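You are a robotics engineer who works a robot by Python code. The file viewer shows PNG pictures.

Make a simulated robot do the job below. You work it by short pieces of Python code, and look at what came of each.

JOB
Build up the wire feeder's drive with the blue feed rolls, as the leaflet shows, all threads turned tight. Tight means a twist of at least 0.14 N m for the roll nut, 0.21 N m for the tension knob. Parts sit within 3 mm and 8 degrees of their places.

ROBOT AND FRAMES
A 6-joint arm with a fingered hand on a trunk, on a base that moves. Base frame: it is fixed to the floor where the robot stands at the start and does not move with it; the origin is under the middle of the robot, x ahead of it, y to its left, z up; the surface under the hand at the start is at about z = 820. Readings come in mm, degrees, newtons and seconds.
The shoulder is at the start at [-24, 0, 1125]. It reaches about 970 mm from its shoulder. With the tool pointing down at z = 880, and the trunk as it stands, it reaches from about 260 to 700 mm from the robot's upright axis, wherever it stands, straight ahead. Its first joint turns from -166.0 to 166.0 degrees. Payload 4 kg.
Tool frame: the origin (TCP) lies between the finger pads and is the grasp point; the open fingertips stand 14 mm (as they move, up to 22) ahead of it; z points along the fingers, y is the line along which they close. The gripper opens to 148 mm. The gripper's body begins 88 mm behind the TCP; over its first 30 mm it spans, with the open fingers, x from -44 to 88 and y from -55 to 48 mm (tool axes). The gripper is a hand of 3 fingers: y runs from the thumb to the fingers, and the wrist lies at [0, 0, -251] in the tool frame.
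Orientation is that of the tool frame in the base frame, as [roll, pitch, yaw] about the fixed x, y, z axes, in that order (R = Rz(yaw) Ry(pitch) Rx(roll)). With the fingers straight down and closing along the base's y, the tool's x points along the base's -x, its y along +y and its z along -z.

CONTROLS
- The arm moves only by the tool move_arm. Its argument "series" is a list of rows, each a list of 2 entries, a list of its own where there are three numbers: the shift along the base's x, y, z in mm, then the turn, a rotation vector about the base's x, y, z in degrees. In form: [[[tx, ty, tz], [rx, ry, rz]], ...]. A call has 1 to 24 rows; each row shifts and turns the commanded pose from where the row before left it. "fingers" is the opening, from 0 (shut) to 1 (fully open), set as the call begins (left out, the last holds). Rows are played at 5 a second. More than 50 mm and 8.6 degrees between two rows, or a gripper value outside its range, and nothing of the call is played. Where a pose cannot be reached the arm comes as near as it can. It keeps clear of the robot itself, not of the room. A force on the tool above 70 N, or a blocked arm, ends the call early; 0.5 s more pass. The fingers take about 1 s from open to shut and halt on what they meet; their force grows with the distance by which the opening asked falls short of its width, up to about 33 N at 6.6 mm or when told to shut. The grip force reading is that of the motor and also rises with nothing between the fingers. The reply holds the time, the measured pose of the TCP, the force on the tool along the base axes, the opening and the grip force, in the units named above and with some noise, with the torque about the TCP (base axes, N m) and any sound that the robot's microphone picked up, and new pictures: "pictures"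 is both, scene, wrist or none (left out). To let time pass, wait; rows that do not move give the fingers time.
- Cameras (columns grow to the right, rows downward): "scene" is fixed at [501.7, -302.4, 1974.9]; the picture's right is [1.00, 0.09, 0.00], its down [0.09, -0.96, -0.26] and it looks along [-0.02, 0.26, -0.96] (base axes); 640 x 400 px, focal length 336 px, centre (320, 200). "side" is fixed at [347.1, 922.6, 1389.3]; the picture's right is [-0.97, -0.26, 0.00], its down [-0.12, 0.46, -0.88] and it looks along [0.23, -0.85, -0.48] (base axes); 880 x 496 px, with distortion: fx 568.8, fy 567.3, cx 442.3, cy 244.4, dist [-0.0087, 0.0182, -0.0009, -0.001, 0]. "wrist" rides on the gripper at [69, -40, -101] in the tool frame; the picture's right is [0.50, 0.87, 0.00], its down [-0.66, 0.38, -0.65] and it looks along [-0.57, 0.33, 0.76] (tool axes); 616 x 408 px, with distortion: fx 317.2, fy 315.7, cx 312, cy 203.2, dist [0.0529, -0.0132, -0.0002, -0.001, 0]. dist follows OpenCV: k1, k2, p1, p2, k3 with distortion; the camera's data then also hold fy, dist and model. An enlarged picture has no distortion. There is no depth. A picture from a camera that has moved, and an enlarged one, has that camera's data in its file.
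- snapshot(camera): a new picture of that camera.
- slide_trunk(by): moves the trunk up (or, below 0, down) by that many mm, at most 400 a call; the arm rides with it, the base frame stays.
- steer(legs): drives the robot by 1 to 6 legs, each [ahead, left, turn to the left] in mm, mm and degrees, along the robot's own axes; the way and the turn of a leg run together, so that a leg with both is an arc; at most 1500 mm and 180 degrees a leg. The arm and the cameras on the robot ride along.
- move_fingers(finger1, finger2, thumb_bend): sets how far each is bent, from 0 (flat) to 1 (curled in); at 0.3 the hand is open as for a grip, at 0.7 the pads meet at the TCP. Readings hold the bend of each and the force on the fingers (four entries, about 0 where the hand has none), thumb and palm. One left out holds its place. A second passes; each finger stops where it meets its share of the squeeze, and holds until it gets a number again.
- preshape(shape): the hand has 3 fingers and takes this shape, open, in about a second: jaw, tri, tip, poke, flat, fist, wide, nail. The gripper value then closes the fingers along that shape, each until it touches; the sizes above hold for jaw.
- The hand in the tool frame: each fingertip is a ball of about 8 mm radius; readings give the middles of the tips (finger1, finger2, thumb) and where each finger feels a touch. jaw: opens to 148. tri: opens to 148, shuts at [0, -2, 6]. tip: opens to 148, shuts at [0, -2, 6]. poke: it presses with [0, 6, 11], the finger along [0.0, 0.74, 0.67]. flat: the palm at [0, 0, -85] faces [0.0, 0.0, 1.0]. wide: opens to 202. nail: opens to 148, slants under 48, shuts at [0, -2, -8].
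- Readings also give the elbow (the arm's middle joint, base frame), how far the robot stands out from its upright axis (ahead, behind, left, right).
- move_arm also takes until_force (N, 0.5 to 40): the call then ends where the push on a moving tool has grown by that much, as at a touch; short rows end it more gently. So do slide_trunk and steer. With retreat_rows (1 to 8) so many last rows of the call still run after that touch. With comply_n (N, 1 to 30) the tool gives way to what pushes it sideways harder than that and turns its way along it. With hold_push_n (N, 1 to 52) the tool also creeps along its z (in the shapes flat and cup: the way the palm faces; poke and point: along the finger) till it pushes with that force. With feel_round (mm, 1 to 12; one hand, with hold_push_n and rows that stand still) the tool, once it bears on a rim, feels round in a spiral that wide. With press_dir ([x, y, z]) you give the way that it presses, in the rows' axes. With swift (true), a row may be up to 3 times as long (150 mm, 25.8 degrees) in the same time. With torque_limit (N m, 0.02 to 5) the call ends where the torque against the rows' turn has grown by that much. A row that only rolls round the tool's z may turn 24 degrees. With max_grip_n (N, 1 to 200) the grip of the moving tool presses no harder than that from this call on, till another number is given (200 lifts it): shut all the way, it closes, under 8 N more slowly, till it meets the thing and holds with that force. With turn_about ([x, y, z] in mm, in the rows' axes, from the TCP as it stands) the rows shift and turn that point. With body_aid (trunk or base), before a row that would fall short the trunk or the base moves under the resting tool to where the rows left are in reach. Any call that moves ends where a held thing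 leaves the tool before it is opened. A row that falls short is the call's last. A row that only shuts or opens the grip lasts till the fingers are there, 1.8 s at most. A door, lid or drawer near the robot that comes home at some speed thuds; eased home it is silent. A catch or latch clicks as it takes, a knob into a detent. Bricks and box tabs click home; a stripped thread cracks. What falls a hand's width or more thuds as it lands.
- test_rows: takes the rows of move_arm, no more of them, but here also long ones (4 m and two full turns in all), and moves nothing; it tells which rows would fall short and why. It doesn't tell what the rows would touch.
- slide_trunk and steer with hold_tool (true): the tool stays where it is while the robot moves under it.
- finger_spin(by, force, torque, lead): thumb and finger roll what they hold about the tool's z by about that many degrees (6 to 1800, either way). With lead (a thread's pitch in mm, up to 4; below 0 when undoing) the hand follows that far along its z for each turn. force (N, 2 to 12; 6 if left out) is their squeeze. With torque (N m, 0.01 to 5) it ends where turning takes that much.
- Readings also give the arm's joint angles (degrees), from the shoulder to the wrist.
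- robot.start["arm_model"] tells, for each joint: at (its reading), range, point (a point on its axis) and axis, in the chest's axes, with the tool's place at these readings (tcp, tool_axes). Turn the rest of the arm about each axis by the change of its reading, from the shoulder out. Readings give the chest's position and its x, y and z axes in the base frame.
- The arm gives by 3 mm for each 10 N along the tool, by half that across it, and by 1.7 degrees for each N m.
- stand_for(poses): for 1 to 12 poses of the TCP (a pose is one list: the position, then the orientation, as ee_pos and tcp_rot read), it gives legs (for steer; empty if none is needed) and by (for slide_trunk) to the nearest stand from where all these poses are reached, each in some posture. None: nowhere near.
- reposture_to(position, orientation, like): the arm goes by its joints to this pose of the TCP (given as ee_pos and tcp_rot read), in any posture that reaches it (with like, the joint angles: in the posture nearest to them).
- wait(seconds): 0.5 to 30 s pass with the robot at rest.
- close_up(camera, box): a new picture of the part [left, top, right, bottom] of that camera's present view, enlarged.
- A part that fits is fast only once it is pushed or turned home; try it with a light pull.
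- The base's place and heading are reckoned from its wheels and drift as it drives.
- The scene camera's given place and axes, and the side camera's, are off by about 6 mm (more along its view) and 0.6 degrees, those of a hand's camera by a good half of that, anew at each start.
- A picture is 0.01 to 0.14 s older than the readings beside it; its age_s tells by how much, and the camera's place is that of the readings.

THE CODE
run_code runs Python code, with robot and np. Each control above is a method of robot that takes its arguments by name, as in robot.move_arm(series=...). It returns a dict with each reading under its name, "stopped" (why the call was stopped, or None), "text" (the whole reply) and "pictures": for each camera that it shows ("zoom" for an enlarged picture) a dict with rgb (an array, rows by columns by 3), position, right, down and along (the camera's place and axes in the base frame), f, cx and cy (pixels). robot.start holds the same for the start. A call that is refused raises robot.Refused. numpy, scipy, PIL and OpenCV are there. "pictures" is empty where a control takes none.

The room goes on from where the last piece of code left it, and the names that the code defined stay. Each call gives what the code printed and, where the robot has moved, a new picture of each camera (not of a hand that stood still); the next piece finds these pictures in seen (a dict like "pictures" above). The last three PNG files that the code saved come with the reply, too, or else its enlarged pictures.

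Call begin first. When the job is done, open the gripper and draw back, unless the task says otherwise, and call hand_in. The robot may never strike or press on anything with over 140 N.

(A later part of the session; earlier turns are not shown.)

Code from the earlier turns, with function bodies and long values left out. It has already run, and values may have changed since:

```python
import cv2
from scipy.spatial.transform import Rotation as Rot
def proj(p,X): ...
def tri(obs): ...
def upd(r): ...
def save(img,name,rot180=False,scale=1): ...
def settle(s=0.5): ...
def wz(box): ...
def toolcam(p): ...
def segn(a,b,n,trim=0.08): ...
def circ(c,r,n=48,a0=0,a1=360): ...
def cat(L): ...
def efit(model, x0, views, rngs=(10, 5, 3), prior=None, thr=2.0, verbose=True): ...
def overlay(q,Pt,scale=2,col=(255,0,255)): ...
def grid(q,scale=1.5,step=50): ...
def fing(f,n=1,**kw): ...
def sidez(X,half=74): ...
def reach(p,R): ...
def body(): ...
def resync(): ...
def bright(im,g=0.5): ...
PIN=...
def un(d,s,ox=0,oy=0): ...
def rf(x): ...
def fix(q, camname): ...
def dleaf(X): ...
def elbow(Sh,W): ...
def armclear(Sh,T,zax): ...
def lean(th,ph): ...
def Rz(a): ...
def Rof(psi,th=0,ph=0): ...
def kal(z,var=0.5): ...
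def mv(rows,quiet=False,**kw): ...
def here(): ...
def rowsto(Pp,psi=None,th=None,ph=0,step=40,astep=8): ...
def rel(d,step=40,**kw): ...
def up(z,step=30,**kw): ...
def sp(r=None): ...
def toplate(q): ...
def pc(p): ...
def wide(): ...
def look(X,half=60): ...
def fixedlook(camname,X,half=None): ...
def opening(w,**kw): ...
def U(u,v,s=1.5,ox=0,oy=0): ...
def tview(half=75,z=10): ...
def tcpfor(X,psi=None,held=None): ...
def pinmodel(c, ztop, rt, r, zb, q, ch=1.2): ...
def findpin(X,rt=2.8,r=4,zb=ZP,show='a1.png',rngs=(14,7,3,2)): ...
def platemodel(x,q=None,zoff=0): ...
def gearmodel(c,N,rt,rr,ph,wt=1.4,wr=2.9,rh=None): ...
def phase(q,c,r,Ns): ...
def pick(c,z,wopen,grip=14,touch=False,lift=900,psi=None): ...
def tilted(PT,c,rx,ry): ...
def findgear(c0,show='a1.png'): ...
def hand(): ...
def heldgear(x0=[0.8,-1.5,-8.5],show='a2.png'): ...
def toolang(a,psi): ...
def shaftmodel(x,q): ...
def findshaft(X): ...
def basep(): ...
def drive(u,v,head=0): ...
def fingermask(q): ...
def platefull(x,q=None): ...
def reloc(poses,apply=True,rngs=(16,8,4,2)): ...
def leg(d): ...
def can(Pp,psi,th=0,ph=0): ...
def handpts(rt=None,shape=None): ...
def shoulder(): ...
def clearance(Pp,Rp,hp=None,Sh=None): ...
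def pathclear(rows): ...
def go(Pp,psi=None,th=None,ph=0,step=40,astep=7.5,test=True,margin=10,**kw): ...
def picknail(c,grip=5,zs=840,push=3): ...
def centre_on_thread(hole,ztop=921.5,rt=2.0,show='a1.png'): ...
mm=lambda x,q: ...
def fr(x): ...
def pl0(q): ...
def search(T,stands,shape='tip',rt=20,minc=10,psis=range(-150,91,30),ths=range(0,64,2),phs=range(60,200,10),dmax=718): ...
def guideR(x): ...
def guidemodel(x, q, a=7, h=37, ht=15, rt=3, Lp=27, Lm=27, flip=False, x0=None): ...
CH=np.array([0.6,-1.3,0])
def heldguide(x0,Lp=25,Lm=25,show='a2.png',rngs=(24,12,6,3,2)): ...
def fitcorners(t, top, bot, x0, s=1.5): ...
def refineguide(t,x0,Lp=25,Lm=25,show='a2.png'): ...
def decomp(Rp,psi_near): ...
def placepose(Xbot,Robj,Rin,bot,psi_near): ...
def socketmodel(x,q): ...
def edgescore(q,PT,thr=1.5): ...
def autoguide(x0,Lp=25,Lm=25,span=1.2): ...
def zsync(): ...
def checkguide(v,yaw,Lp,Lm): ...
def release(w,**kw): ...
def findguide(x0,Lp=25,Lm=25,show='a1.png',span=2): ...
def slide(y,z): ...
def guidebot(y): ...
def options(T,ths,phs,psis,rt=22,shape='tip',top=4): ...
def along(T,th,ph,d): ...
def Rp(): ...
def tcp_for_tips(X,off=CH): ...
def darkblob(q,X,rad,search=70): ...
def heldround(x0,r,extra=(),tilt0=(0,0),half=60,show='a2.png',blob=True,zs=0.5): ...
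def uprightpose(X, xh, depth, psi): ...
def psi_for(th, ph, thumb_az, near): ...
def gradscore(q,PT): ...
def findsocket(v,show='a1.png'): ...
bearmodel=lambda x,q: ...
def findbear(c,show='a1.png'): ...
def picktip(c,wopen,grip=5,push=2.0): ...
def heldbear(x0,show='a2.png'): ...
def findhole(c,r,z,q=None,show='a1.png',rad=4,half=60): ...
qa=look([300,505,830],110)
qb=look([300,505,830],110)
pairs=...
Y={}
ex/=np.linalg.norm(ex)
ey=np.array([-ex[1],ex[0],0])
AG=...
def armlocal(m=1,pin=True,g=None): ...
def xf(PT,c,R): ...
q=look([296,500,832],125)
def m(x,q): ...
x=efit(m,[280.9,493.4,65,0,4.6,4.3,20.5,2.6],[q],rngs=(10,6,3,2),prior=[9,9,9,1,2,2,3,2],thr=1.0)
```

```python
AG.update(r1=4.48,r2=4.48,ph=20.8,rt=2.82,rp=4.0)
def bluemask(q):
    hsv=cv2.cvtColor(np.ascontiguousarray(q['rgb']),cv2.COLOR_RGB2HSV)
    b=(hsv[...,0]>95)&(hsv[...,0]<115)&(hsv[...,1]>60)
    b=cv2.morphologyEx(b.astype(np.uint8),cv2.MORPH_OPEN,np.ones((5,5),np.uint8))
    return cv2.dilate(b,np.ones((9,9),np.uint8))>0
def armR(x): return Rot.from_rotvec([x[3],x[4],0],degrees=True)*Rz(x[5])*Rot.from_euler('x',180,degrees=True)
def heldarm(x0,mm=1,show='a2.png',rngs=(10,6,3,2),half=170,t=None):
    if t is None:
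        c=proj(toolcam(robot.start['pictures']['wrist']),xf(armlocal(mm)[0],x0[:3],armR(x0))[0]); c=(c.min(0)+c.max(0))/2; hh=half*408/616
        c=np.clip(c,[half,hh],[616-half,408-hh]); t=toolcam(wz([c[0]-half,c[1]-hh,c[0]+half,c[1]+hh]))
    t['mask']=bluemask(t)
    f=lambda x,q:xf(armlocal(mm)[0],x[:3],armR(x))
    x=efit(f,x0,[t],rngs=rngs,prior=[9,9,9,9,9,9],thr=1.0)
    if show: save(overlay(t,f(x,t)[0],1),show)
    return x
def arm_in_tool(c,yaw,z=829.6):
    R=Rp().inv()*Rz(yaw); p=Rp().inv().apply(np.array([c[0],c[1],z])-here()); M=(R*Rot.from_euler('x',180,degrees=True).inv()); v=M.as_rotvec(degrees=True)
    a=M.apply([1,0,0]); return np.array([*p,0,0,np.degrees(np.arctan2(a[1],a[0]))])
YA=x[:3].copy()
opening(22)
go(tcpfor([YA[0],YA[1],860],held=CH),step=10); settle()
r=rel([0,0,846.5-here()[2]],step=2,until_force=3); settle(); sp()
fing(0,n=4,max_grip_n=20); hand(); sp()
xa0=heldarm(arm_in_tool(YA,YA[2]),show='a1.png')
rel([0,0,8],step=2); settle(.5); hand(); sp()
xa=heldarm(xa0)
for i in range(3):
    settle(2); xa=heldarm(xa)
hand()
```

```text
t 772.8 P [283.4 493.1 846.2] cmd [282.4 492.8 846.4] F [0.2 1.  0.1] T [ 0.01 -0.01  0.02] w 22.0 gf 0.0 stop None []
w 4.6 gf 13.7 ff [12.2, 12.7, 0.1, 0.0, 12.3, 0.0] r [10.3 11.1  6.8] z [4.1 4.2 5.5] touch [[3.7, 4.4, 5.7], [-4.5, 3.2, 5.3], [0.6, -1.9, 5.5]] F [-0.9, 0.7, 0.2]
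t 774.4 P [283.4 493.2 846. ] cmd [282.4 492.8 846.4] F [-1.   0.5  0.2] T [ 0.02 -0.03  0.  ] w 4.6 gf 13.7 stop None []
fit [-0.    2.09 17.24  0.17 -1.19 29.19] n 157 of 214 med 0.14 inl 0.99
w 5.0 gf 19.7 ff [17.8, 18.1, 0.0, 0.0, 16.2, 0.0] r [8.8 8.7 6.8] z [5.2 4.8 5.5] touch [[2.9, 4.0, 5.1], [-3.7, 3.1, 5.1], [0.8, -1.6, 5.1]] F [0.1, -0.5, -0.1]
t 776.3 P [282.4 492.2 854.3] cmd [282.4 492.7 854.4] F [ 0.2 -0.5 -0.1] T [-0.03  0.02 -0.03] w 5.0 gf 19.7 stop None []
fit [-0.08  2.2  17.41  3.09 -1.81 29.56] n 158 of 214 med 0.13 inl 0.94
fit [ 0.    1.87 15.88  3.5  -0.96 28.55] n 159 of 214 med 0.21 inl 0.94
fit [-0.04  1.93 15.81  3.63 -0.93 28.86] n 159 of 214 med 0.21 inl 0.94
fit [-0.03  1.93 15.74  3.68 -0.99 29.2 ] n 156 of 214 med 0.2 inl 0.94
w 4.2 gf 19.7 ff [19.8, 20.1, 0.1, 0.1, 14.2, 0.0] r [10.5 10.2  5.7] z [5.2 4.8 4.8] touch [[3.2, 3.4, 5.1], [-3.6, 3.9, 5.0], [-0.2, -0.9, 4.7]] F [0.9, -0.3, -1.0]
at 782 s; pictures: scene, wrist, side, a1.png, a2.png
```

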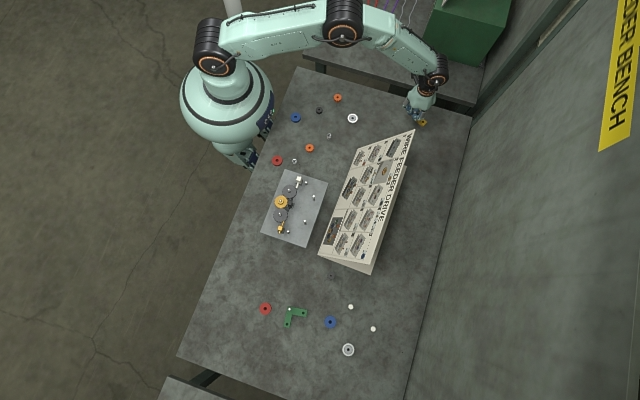

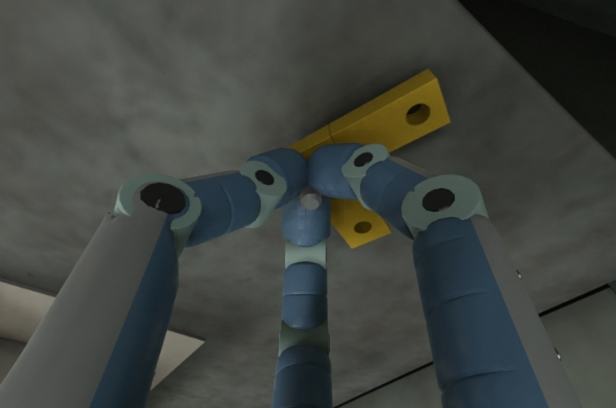

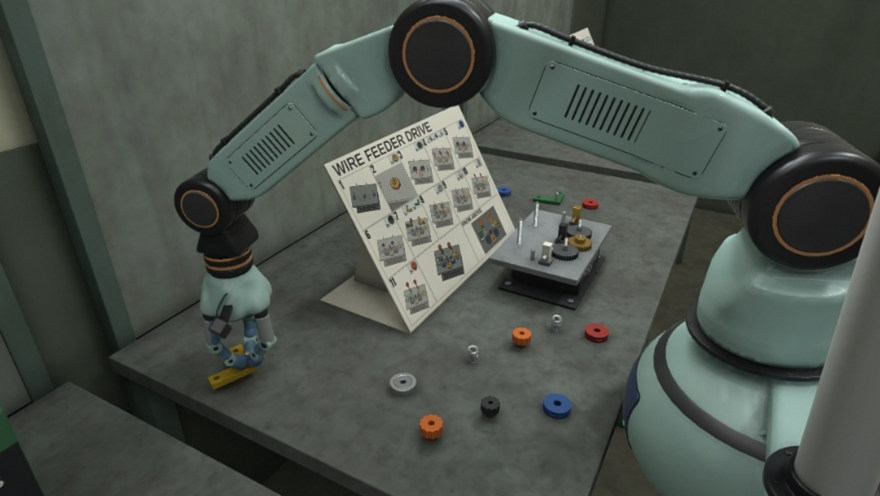

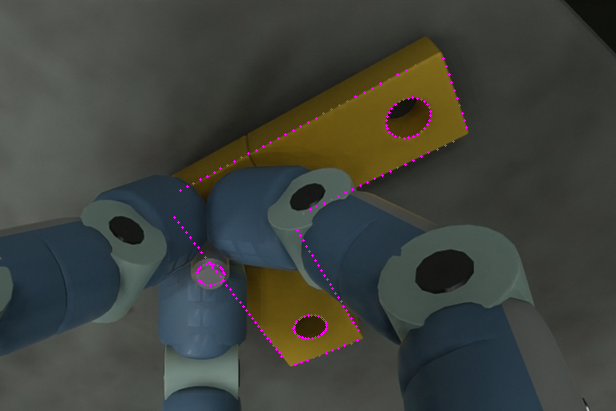

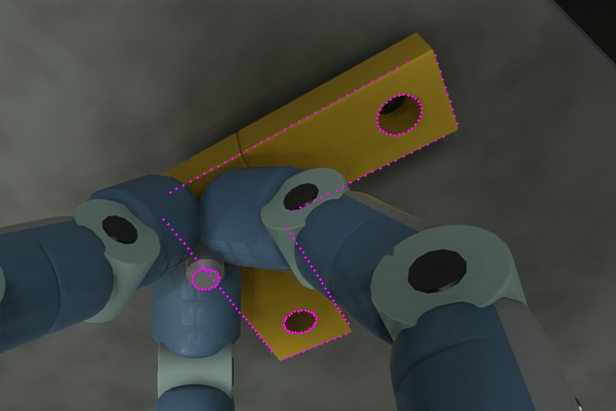

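```python
xa=heldarm(xa+[0,0,1,1,-1,0],rngs=(14,8,4,2),show='a1.png')
up(905,step=20)
go([60,460,915],step=40); go([-20,300,1000],psi=-80,step=40); go([-10,-205,1000],psi=-120,step=40); go([0,-210,870],step=25); settle(); hand()
xa=heldarm(xa,rngs=(14,8,4,2))
```

```text
fit [-0.07  2.33 16.98  2.9  -1.49 29.66] n 149 of 214 med 0.11 inl 0.97
w 3.6 gf 19.7 ff [20.0, 19.9, 0.0, 0.0, 11.3, 0.0] r [ 9.  10.2  6.3] z [5.1 4.9 5. ] touch [[4.5, 4.0, 4.9], [-4.4, 3.5, 4.8], [0.0, -1.2, 4.7]] F [-0.3, 0.0, -0.6]
fit [-0.1   2.54 15.82  2.5  -2.16 29.64] n 155 of 214 med 0.16 inl 0.95
at 793 s; pictures: scene, wrist, side, a1.png, a2.png
```

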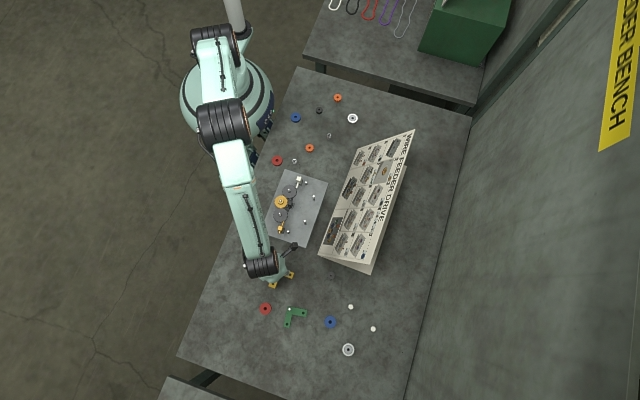

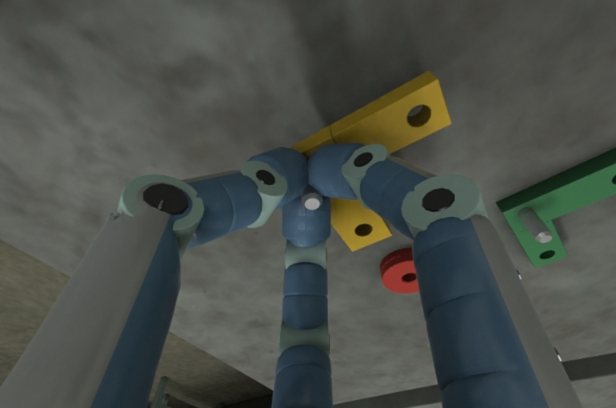

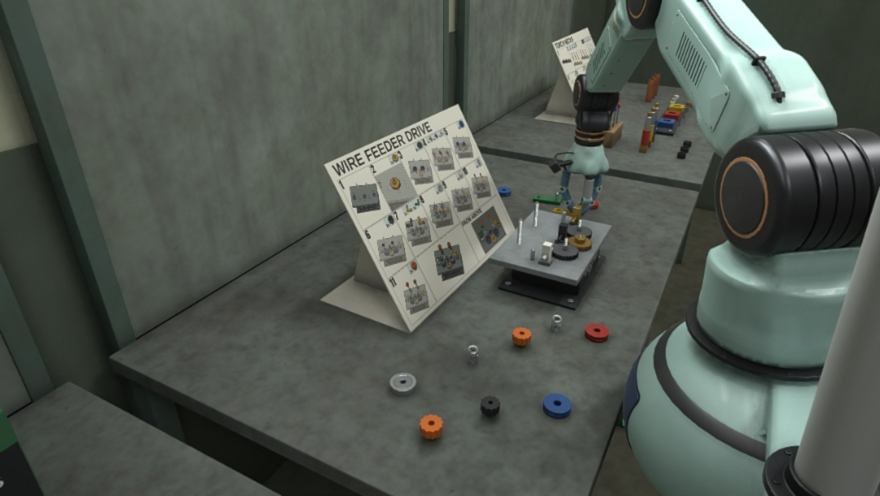

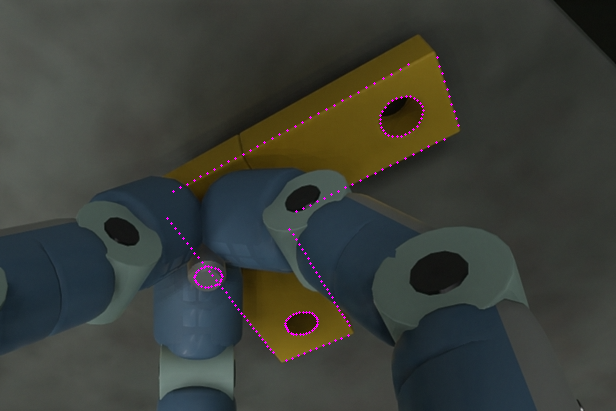

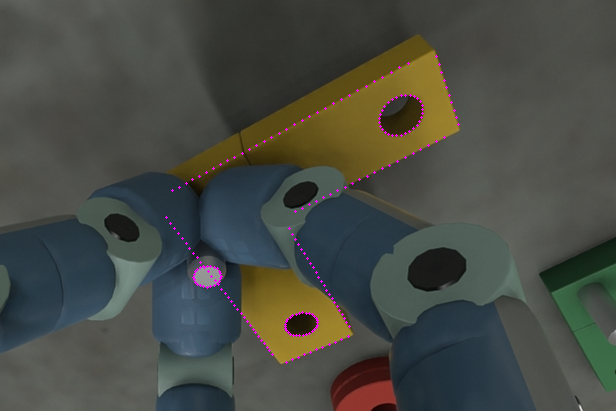

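```python
go([0,-210,855],step=10)
r=rel([0,0,-12],step=1.0,until_force=2,quiet=True); print(r['stopped']); sp(); settle(); sp(); zsync()
xa=heldarm(xa,rngs=(14,8,4,2))
release(24); up(890,step=10); settle()
def findarm(c,yaw,mm=1,z=829.6,show='a1.png',rngs=(14,8,4,2),half=135):
    cc=xf(armlocal(mm)[0],[c[0],c[1],z],Rz(yaw))[0]; q=look((cc.min(0)+cc.max(0))/2,half); q['mask']=bluemask(q)
    f=lambda x,q:xf(armlocal(mm)[0],[x[0],x[1],z],Rz(x[2]))
    x=efit(f,[c[0],c[1],yaw],[q],rngs=rngs,thr=1.0)
    if show: save(overlay(q,f(x,q)[0],1),show)
    return x
YA=findarm([0,-208],0)
```

```text
stopped in row 12: the force on the tool changed by as much as was asked; the commanded pose now lies on the row's line, as far along as the tool got
t 796.6 P [  -0.  -212.1  846.2] cmd [   0.  -210.   846.2] F [-0.3  0.7 -1. ] T [ 0.03 -0.    0.03] w 4.3 gf 20.0 stop stopped in row 12: the force on the tool changed by as much as was asked; the commanded pose now lies on the row's line, as far along as the tool got []
t 797.1 P [  -0.  -212.1  846.2] cmd [   0.  -210.   846.2] F [ 0.2 -0.4  0.4] T [ 0.01 -0.02 -0.03] w 4.3 gf 20.0 stop None []
fit [ 0.12  2.59 15.68  0.99 -0.74 30.08] n 159 of 214 med 0.18 inl 0.98
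t 798.9 P [  -0.  -212.1  846.3] cmd [  -0.  -212.1  846.3] F [-0.2  0.3  0. ] T [-0.01  0.03 -0.03] w 23.7 gf 0.1 stop None []
fit [   2.   -208.98   -0.25] n 90 of 214 med 0.43 inl 0.77
at 801 s; pictures: scene, wrist, side, a2.png, a1.png
```

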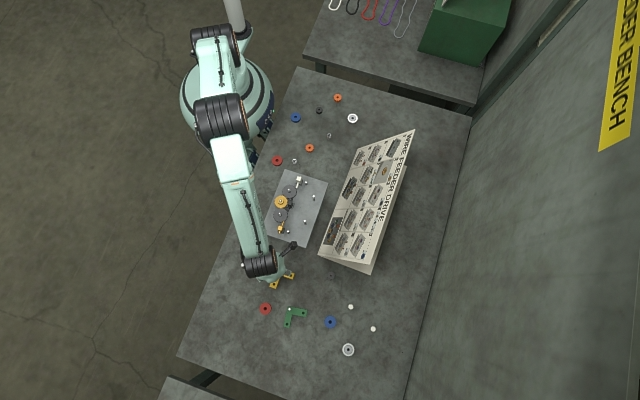

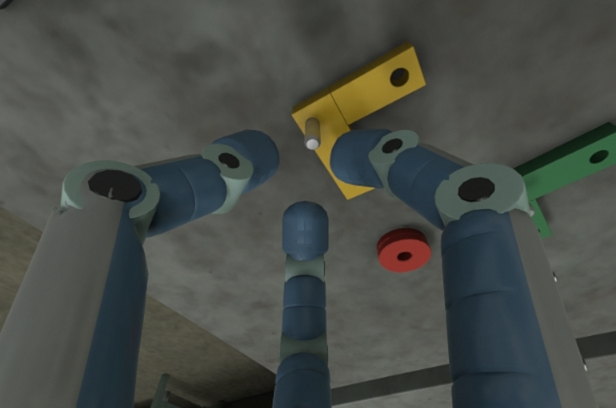

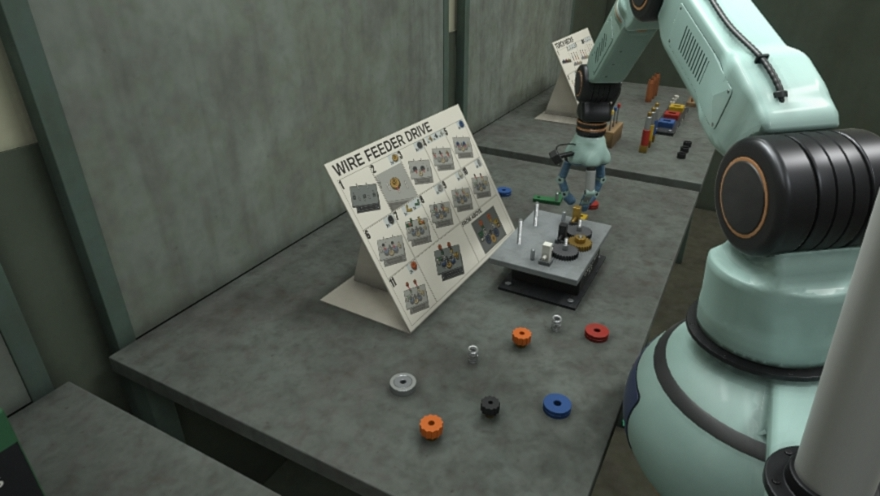

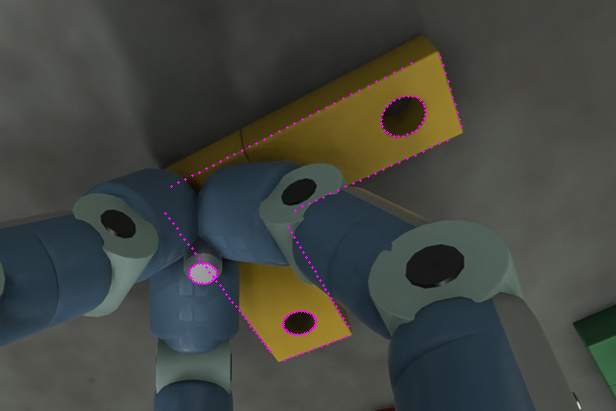

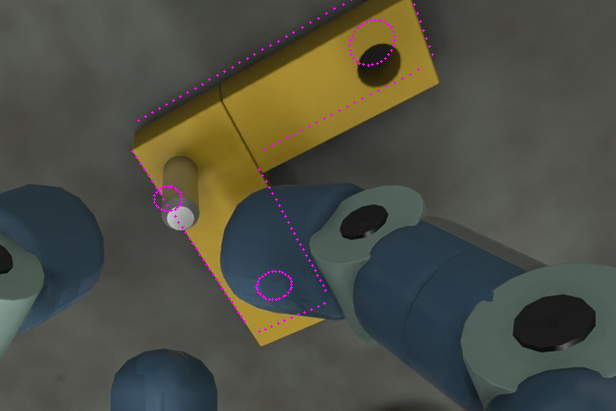

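```python
def findarm(c,yaw,mm=1,z=829.6,show='a1.png',rngs=(8,4,2),half=135,rad=6):
    cc=xf(armlocal(mm)[0],[c[0],c[1],z],Rz(yaw))[0]; q=look((cc.min(0)+cc.max(0))/2,half); q['mask']=bluemask(q)
    f=lambda x,q:xf(armlocal(mm)[0],[x[0],x[1],z],Rz(x[2]))
    best=max((np.minimum(gradscore(q,f([c[0]+a,c[1]+b,yaw+d],q)),15).sum(),a,b,d) for a in np.arange(-rad,rad+.1,.75) for b in np.arange(-rad,rad+.1,.75) for d in (-2,-1,0,1,2))
    x=efit(f,[c[0]+best[1],c[1]+best[2],yaw+best[3]],[q],rngs=rngs,thr=1.0)
    if show: save(overlay(q,f(x,q)[0],1),show)
    return x
YA=findarm([2,-212],0)
up(1040,step=40)
go([-40,250,1040],psi=-45,step=45); settle()
drive(-400,309); drive(-400,-150); drive(-350,-150)
opening(148); x=reloc([([-60,-60,1020],45),([-50,0,1020],0)]); print(basep())
```

```text
fit [   1.82 -214.17   -0.08] n 154 of 214 med 0.39 inl 0.92
[[-65.14024954970897, -0.24969439803588814, 0]]
stop None dt 1.3999999999999773
now [-394.42  306.14] -0.15486363751417187
base [82.3, 344.9, -13.5] chest [  46.3  356.3 1171.3] pitch 3.8 torso [ 34.7  359.06 897.98] shoulder [  75.41  349.33 1169.34] out [349.0, 260.0, 350.0, 260.0] travel [-317.0, -1.0] elbow [138.9, 324.9, 1541.4] [11.6, 0.4, 0.0, 138.4, 1.5, 37.7, -27.9]
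[[-4.351189218927495, -456.150497069326, 0]]
stop None dt 4.399999999999977
now [-400.34 -142.85] -0.2548636375141715
base [-27.1, -90.6, -13.6] chest [ -60.9  -81.8 1171.9] pitch 3.8 torso [-72.51 -78.98 898.58] shoulder [ -31.82  -88.9  1169.94] out [349.0, 260.0, 350.0, 260.0] travel [-318.0, -1.0] elbow [27.4, -113.3, 1541.4] [11.6, 0.4, 0.0, 138.4, 1.5, 37.7, -27.9]
[[50.37259835367515, -6.921423893698522, 0]]
stop None dt 1.2000000000000455
now [-350.36 -146.  ] -0.2548636375141715
base [20.8, -105.2, -13.6] chest [ -14.9 -100.6 1171.7] pitch 3.8 torso [-26.5  -97.78 898.41] shoulder [  14.19 -107.69 1169.73] out [349.0, 260.0, 350.0, 260.0] travel [-318.0, -1.0] elbow [74.6, -132.1, 1540.7] [11.6, 0.4, 0.0, 138.4, 1.5, 37.7, -27.9]
fit [ 2.    6.39 -0.32] n 340 of 480 med 0.46 inl 0.8
(array([-351.51, -154.36]), np.float64(0.06557810262552977))
at 824 s; pictures: scene, wrist, side, a1.png, m.png
```

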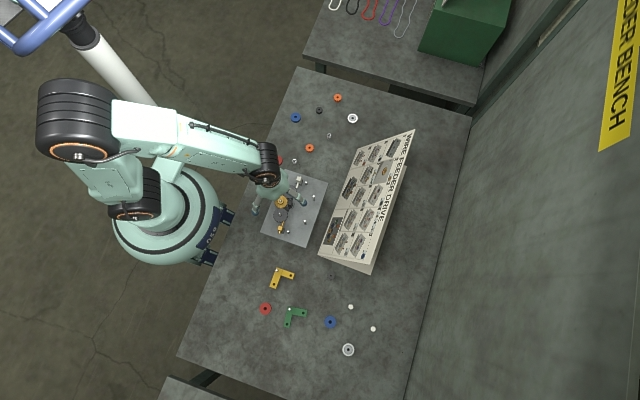

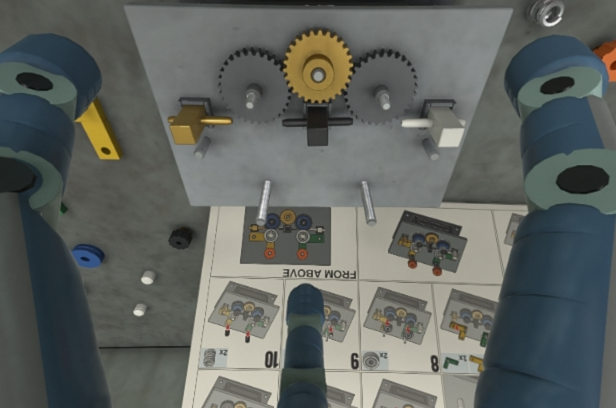

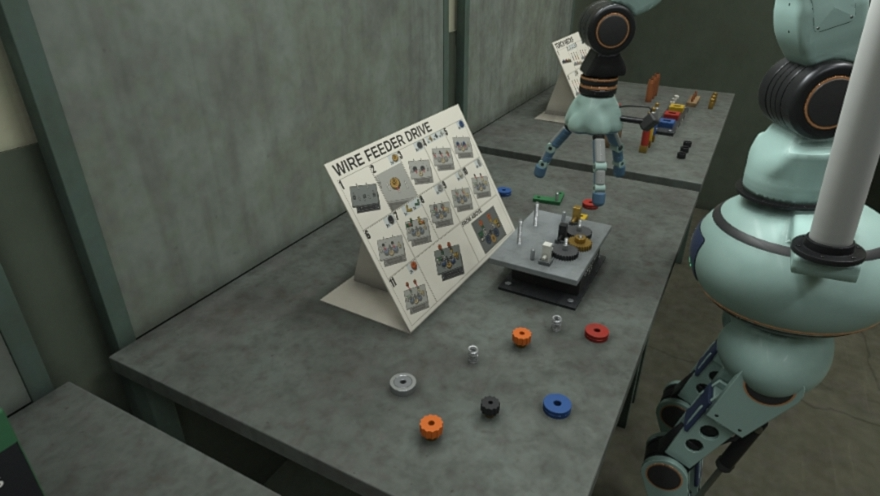

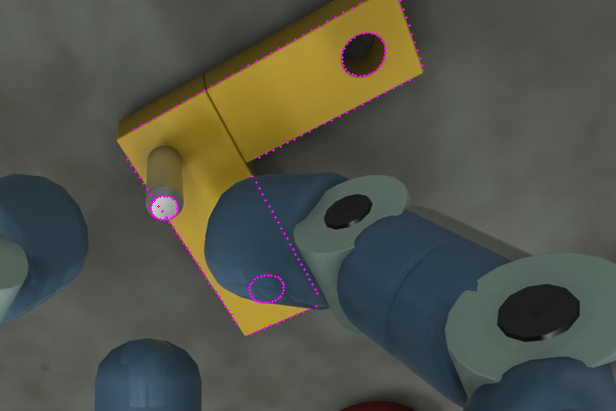

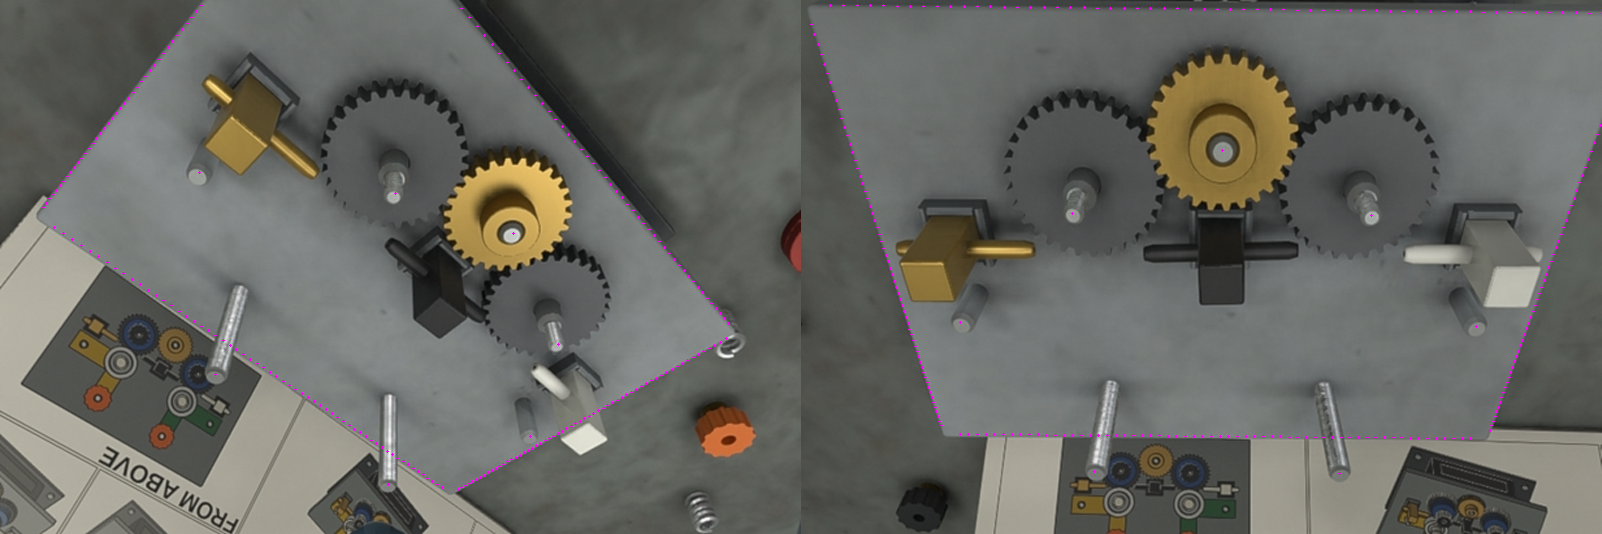

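```python
drive(-333,-152)
x=reloc([([-60,-60,1020],45),([-50,0,1020],0)]); print(basep())
go([60,-290,1000],psi=0,step=45)
upd(robot.preshape(shape='nail')); opening(49)
go([220,-311,885],psi=0,step=40); settle()
qa=look([220.5,-310.8,828],60); save(qa['rgb'],'a1.png')
go([220,-311,885],psi=-90,step=40); settle()
qb=look([220.5,-310.8,828],60); save(qb['rgb'],'a2.png')
```

```text
[[18.509311895116358, 2.3392267350613754, 0]]
stop None dt 0.6000000000000227
now [-332.97 -156.95] -0.1344218973744713
base [38.2, -112.1, -13.8] chest [   4.6 -103.4 1172.2] pitch 3.8 torso [  -7.03 -100.55  898.91] shoulder [  33.68 -110.49 1170.23] out [392.0, 260.0, 350.0, 260.0] travel [-318.0, -1.0] elbow [141.5, -96.0, 1530.8] [-27.1, 7.8, 0.0, 133.4, -3.1, 35.3, -30.9]
fit [ 0.12 -0.18  0.3 ] n 271 of 480 med 0.24 inl 0.83
(array([-333.9 , -155.03]), np.float64(-0.434607649637508))
at 841 s; pictures: scene, wrist, side, m.png, a1.png, a2.png
```

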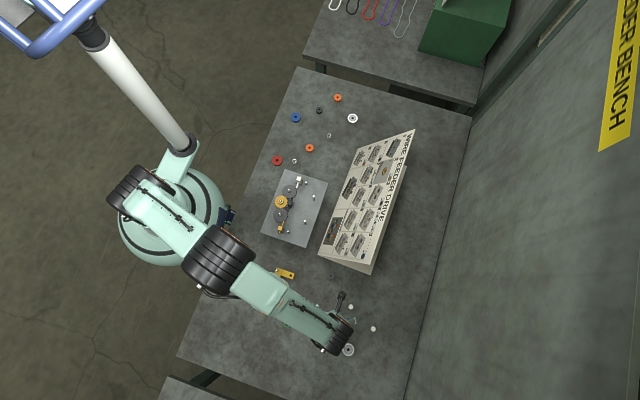

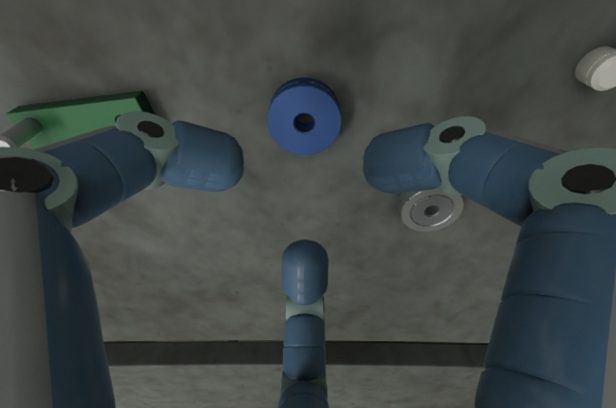

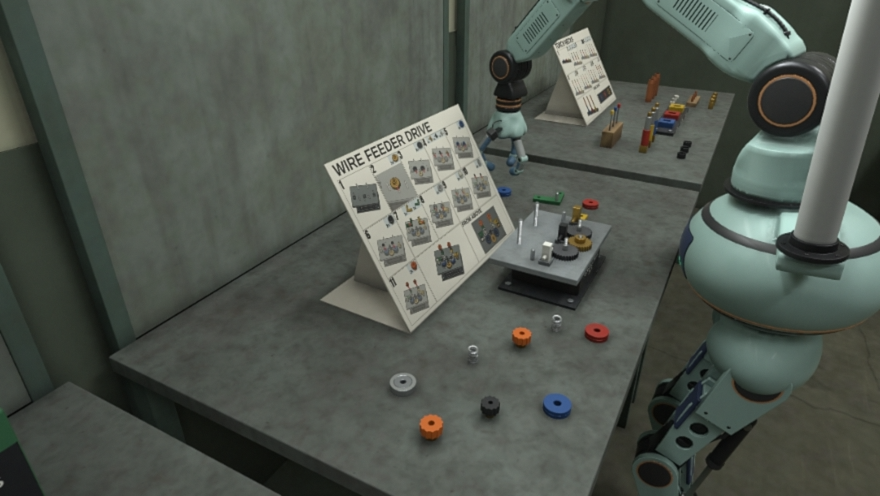

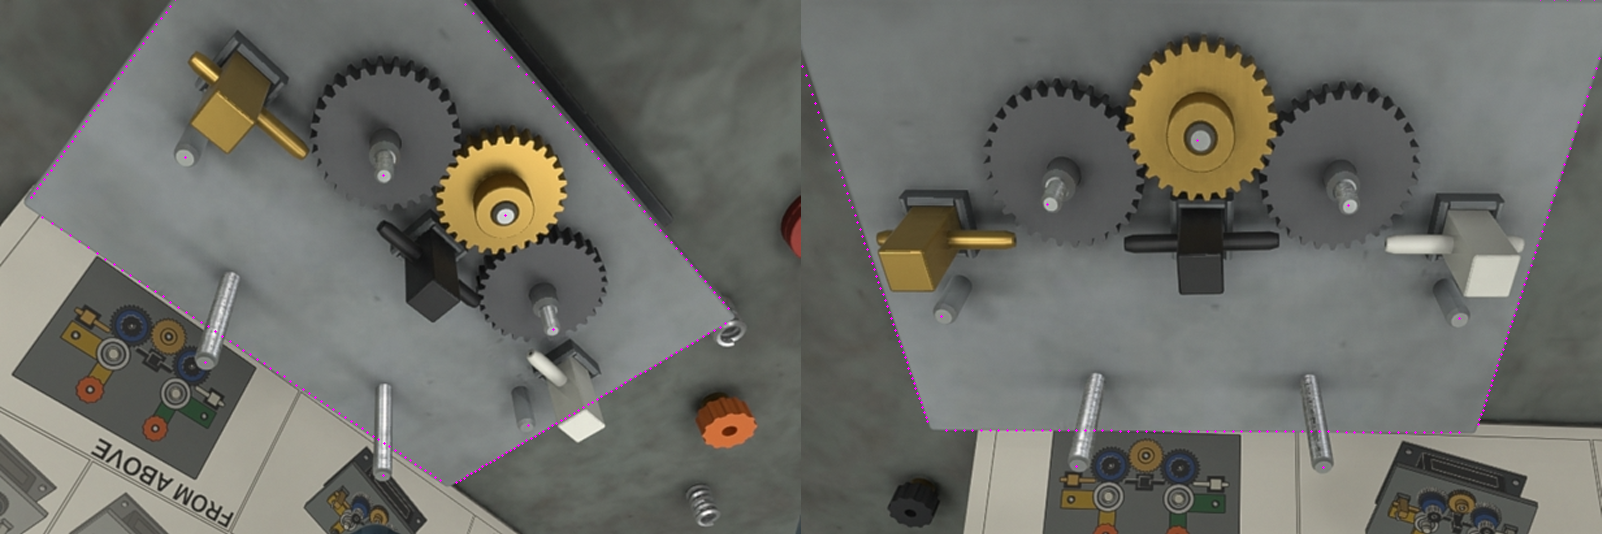

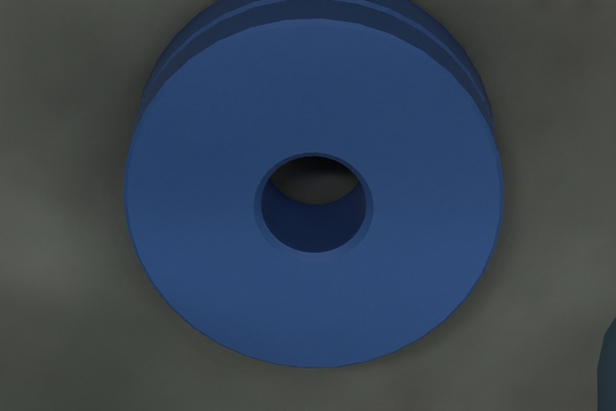

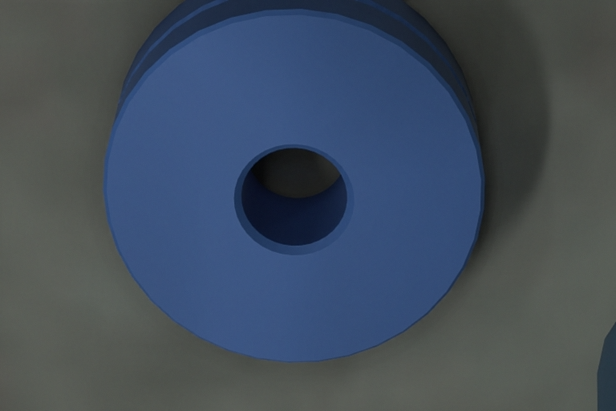

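```python
Xc,e=tri([(qa,313.5,204),(qb,294.5,196)]); print(Xc,e)
m=lambda x,q:cat([circ([x[0],x[1],x[2]],x[3],60),circ([x[0],x[1],x[2]-0.6],x[4],40)])
x=efit(m,[Xc[0],Xc[1],831.6,18.5,5.3],[qa,qb],rngs=(14,8,4,2),thr=0.6)
for q in (qa,qb):
    m2=lambda x,q:cat([circ([x[0],x[1],831.6],x[2],60),circ([x[0],x[1],831.0],x[3],40)])
    xx=efit(m2,[x[0],x[1],x[3],x[4]],[q],rngs=(14,8,4,2),thr=0.6)
save(overlay(qb,m2(xx,qb)[0],1),'a2.png')
up(960)
go([20,-150,990],psi=0); go([-44.3,-43.1,990],psi=10); go([-44.3,-43.1,940],step=15); settle()
XRR=findshaft(PIN['RR'])
```

```text
[ 220.24 -310.08  828.61] [[4.0, -4.2], [3.6, 4.7]]
fit [ 220.15 -310.5   830.11   19.01    5.2 ] n 132 of 200 med 0.44 inl 0.81
fit [ 219.39 -310.47   18.82    5.17] n 93 of 100 med 0.37 inl 0.84
fit [ 219.6  -309.7    19.57    5.17] n 59 of 100 med 0.68 inl 0.71
fit [-43.97 -41.98] n 60 of 80 med 0.19 inl 0.95
off [0.33 1.12]
at 848 s; pictures: scene, wrist, side, a2.png, a1.png
```

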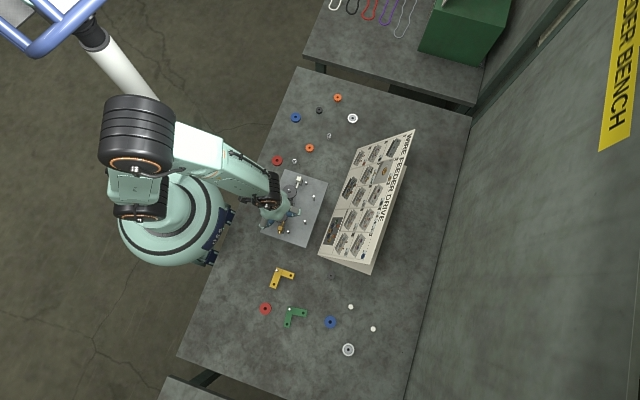

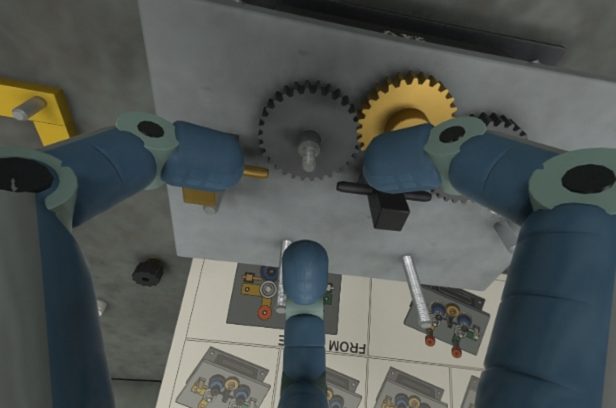

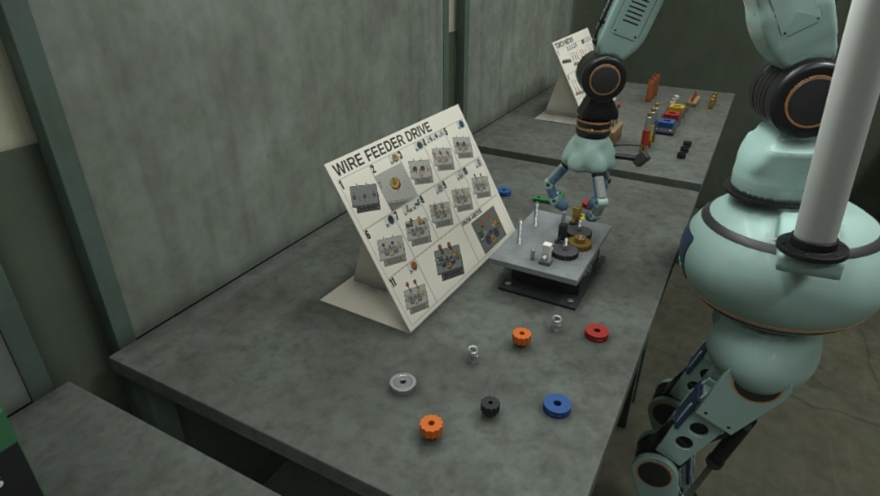

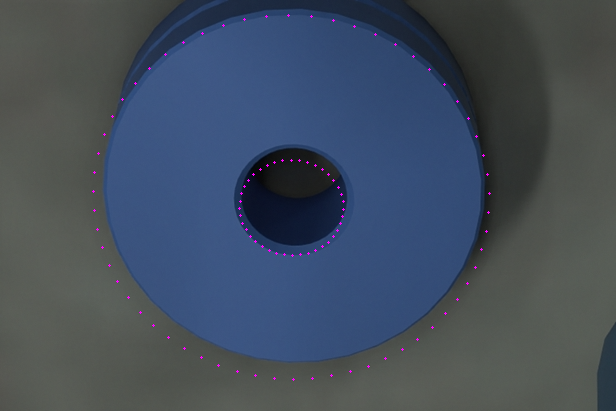

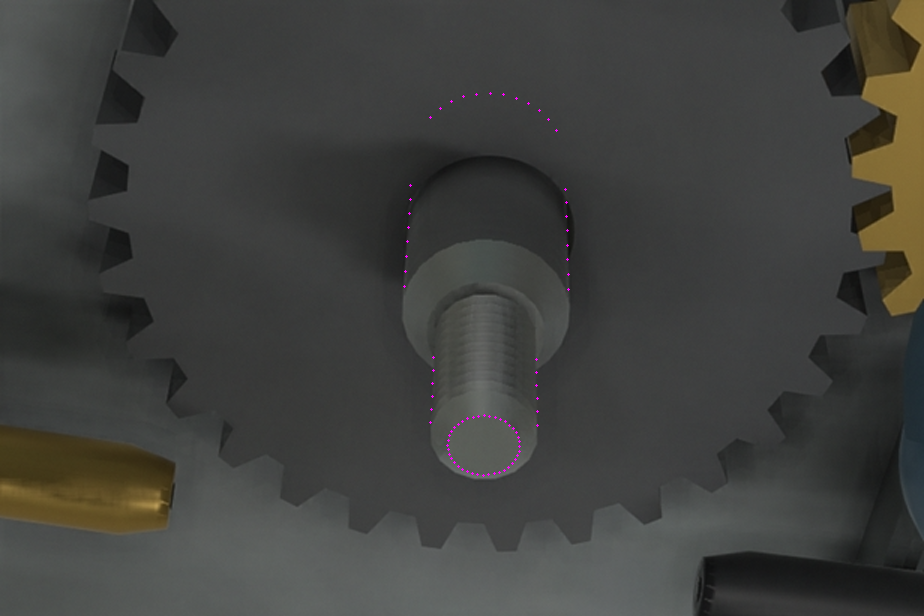

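```python
def rollPT(ro=18.9): return cat([circ([0,0,-0.3],ro,60),circ([0,0,0],5.87,30),circ([0,0,-0.65],5.22,30)])
def findroll(c,z=831.6,show='a1.png',q=None,rad=5):
    q=q or look([c[0],c[1],z-1],62); PT=rollPT(); m=lambda x,q:(PT[0]+[x[0],x[1],z],PT[1])
    _,a,b=max((np.minimum(gradscore(q,m([c[0]+a,c[1]+b],q)),10).sum(),a,b) for a in np.arange(-rad,rad+.1,.25) for b in np.arange(-rad,rad+.1,.25))
    x=efit(m,[c[0]+a,c[1]+b],[q],rngs=(4,3,2),thr=0.6)
    if show: save(overlay(q,m(x,q)[0],1),show)
    return x
findroll([220,-310.5],q=qa); findroll([220,-310.5],q=qb,show='a2.png')
up(990); go([20,-150,990],psi=10); go([219,-311,900],psi=10); go([220,-311,865],step=15); settle()
B2=findroll([220,-310.5],show='a3.png')
```

```text
fit [ 219.56 -310.48] n 118 of 120 med 0.44 inl 0.92
fit [ 219.88 -308.55] n 120 of 120 med 0.6 inl 0.91
fit [ 219.98 -310.04] n 120 of 120 med 0.39 inl 0.88
at 855 s; pictures: scene, wrist, side, a1.png, a2.png, a3.png
```

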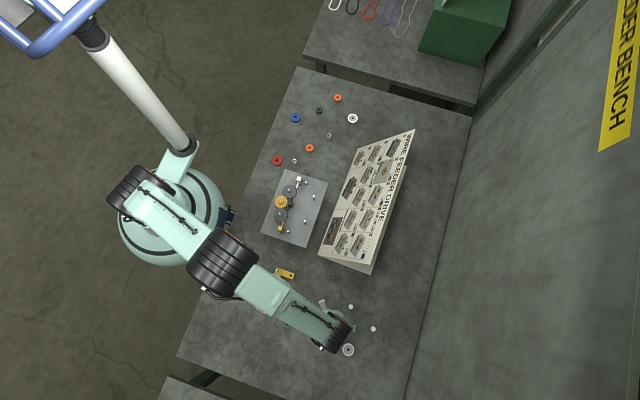

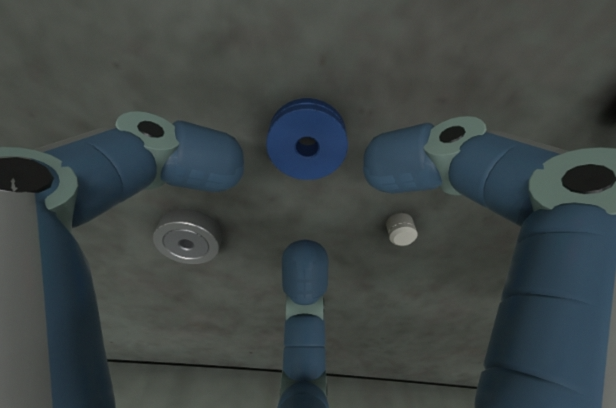

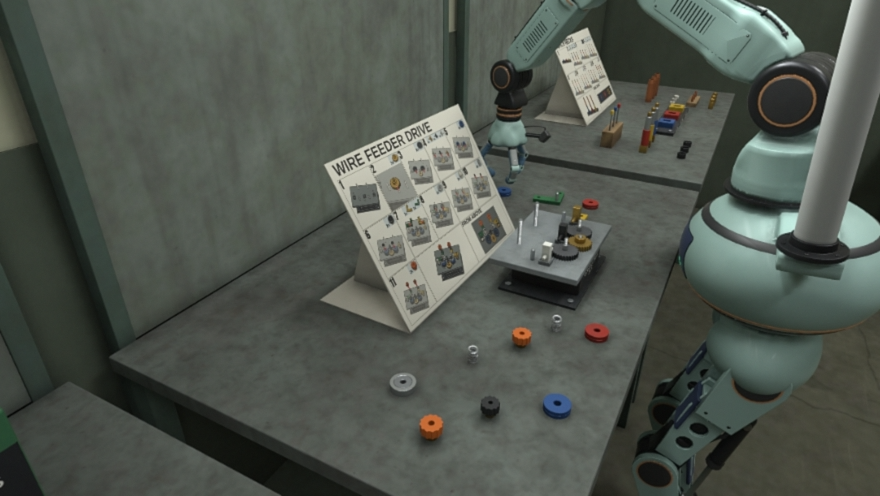

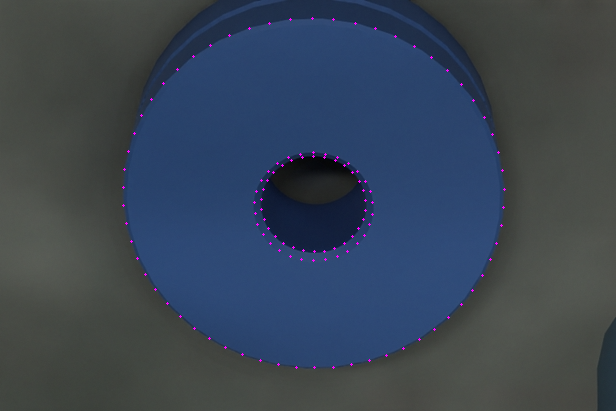

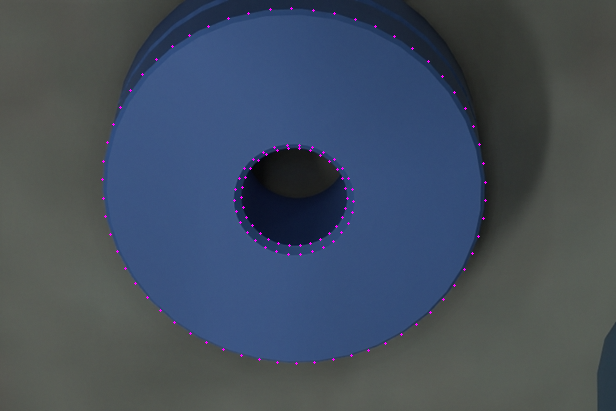

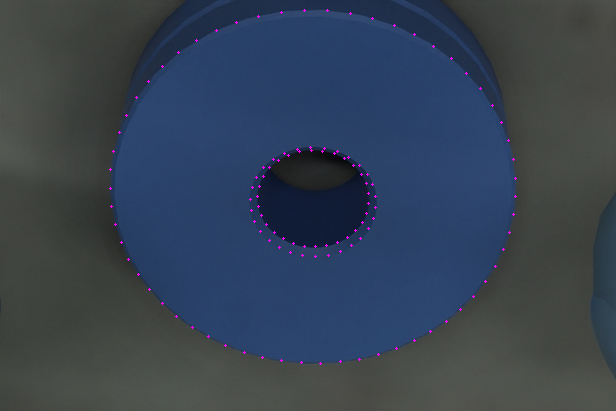

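```python
def heldroll(x0,show='a2.png',rad=2.5):
    t=tview(72,z=x0[2]); PT=rollPT(); PT=(PT[0]*[1,1,-1],PT[1]); m=lambda x,q:tilted(PT,x[:3],x[3],x[4])
    t0=list(x0[3:5]) if len(x0)>3 else [0,0]
    _,a,b=max((np.minimum(gradscore(t,m([x0[0]+a,x0[1]+b,x0[2],*t0],t)),10).sum(),a,b) for a in np.arange(-rad,rad+.1,.25) for b in np.arange(-rad,rad+.1,.25))
    x=efit(m,[x0[0]+a,x0[1]+b,x0[2],*t0],[t],rngs=(6,4,2),prior=[9,9,.7,9,9],thr=0.6)
    if show: save(overlay(t,m(x,t)[0],1),show)
    return x
c=tcpfor([220.3,-310.1,0],held=CH)
picknail(c,grip=5,zs=840)
xh=heldroll([0.3,-1.0,-9.0])
settle(1.5); xh=heldroll(xh,show='a1.png'); hand()
```

```text
t 861.1 P [ 220.8 -309.2  822.2] cmd [ 221.  -308.9  821.5] F [ 0.4  0.5 -0.1] T [-0.01 -0.02  0.  ] w 49.5 gf 0.0 stop None []
w 34.0 gf 5.2 ff [4.6, 5.0, 0.0, 0.1, 3.9, 0.0] r [22.7 23.6 26.3] z [-9.4 -8.9 -8.9] touch [[16.3, 8.0, -9.1], [-15.3, 9.2, -8.9], [-1.3, -19.8, -9.5]] F [-0.8, 0.0, 2.9]
t 866.4 P [ 221.2 -309.   829.1] cmd [ 221.2 -308.9  828.9] F [ 1.5  0.1 -0.7] T [-0.02 -0.01  0.  ] w 33.3 gf 4.5 stop None []
w 33.3 gf 4.5 ff [3.7, 4.0, 0.0, 0.1, 3.7, 0.0] r [23.4 22.7 25.8] z [-7.2 -8.1 -8.6] touch [[16.3, 7.9, -7.8], [-15.5, 10.5, -8.6], [-0.1, -18.6, -8.4]] F [1.5, -0.3, -0.7]
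fit [ 1.14 -1.17 -9.85  1.53 -1.5 ] n 119 of 120 med 0.44 inl 0.81
fit [  1.03  -1.29 -10.     1.17  -0.79] n 115 of 120 med 0.45 inl 0.78
w 32.9 gf 5.3 ff [4.4, 4.2, 0.0, 0.1, 4.0, 0.0] r [24.3 22.7 25.8] z [-8.5 -8.1 -8.6] touch [[16.0, 7.9, -8.1], [-15.3, 10.6, -8.1], [-0.8, -19.5, -8.4]] F [0.2, 0.4, -1.0]
at 868 s; pictures: scene, wrist, side, a2.png, a1.png
```

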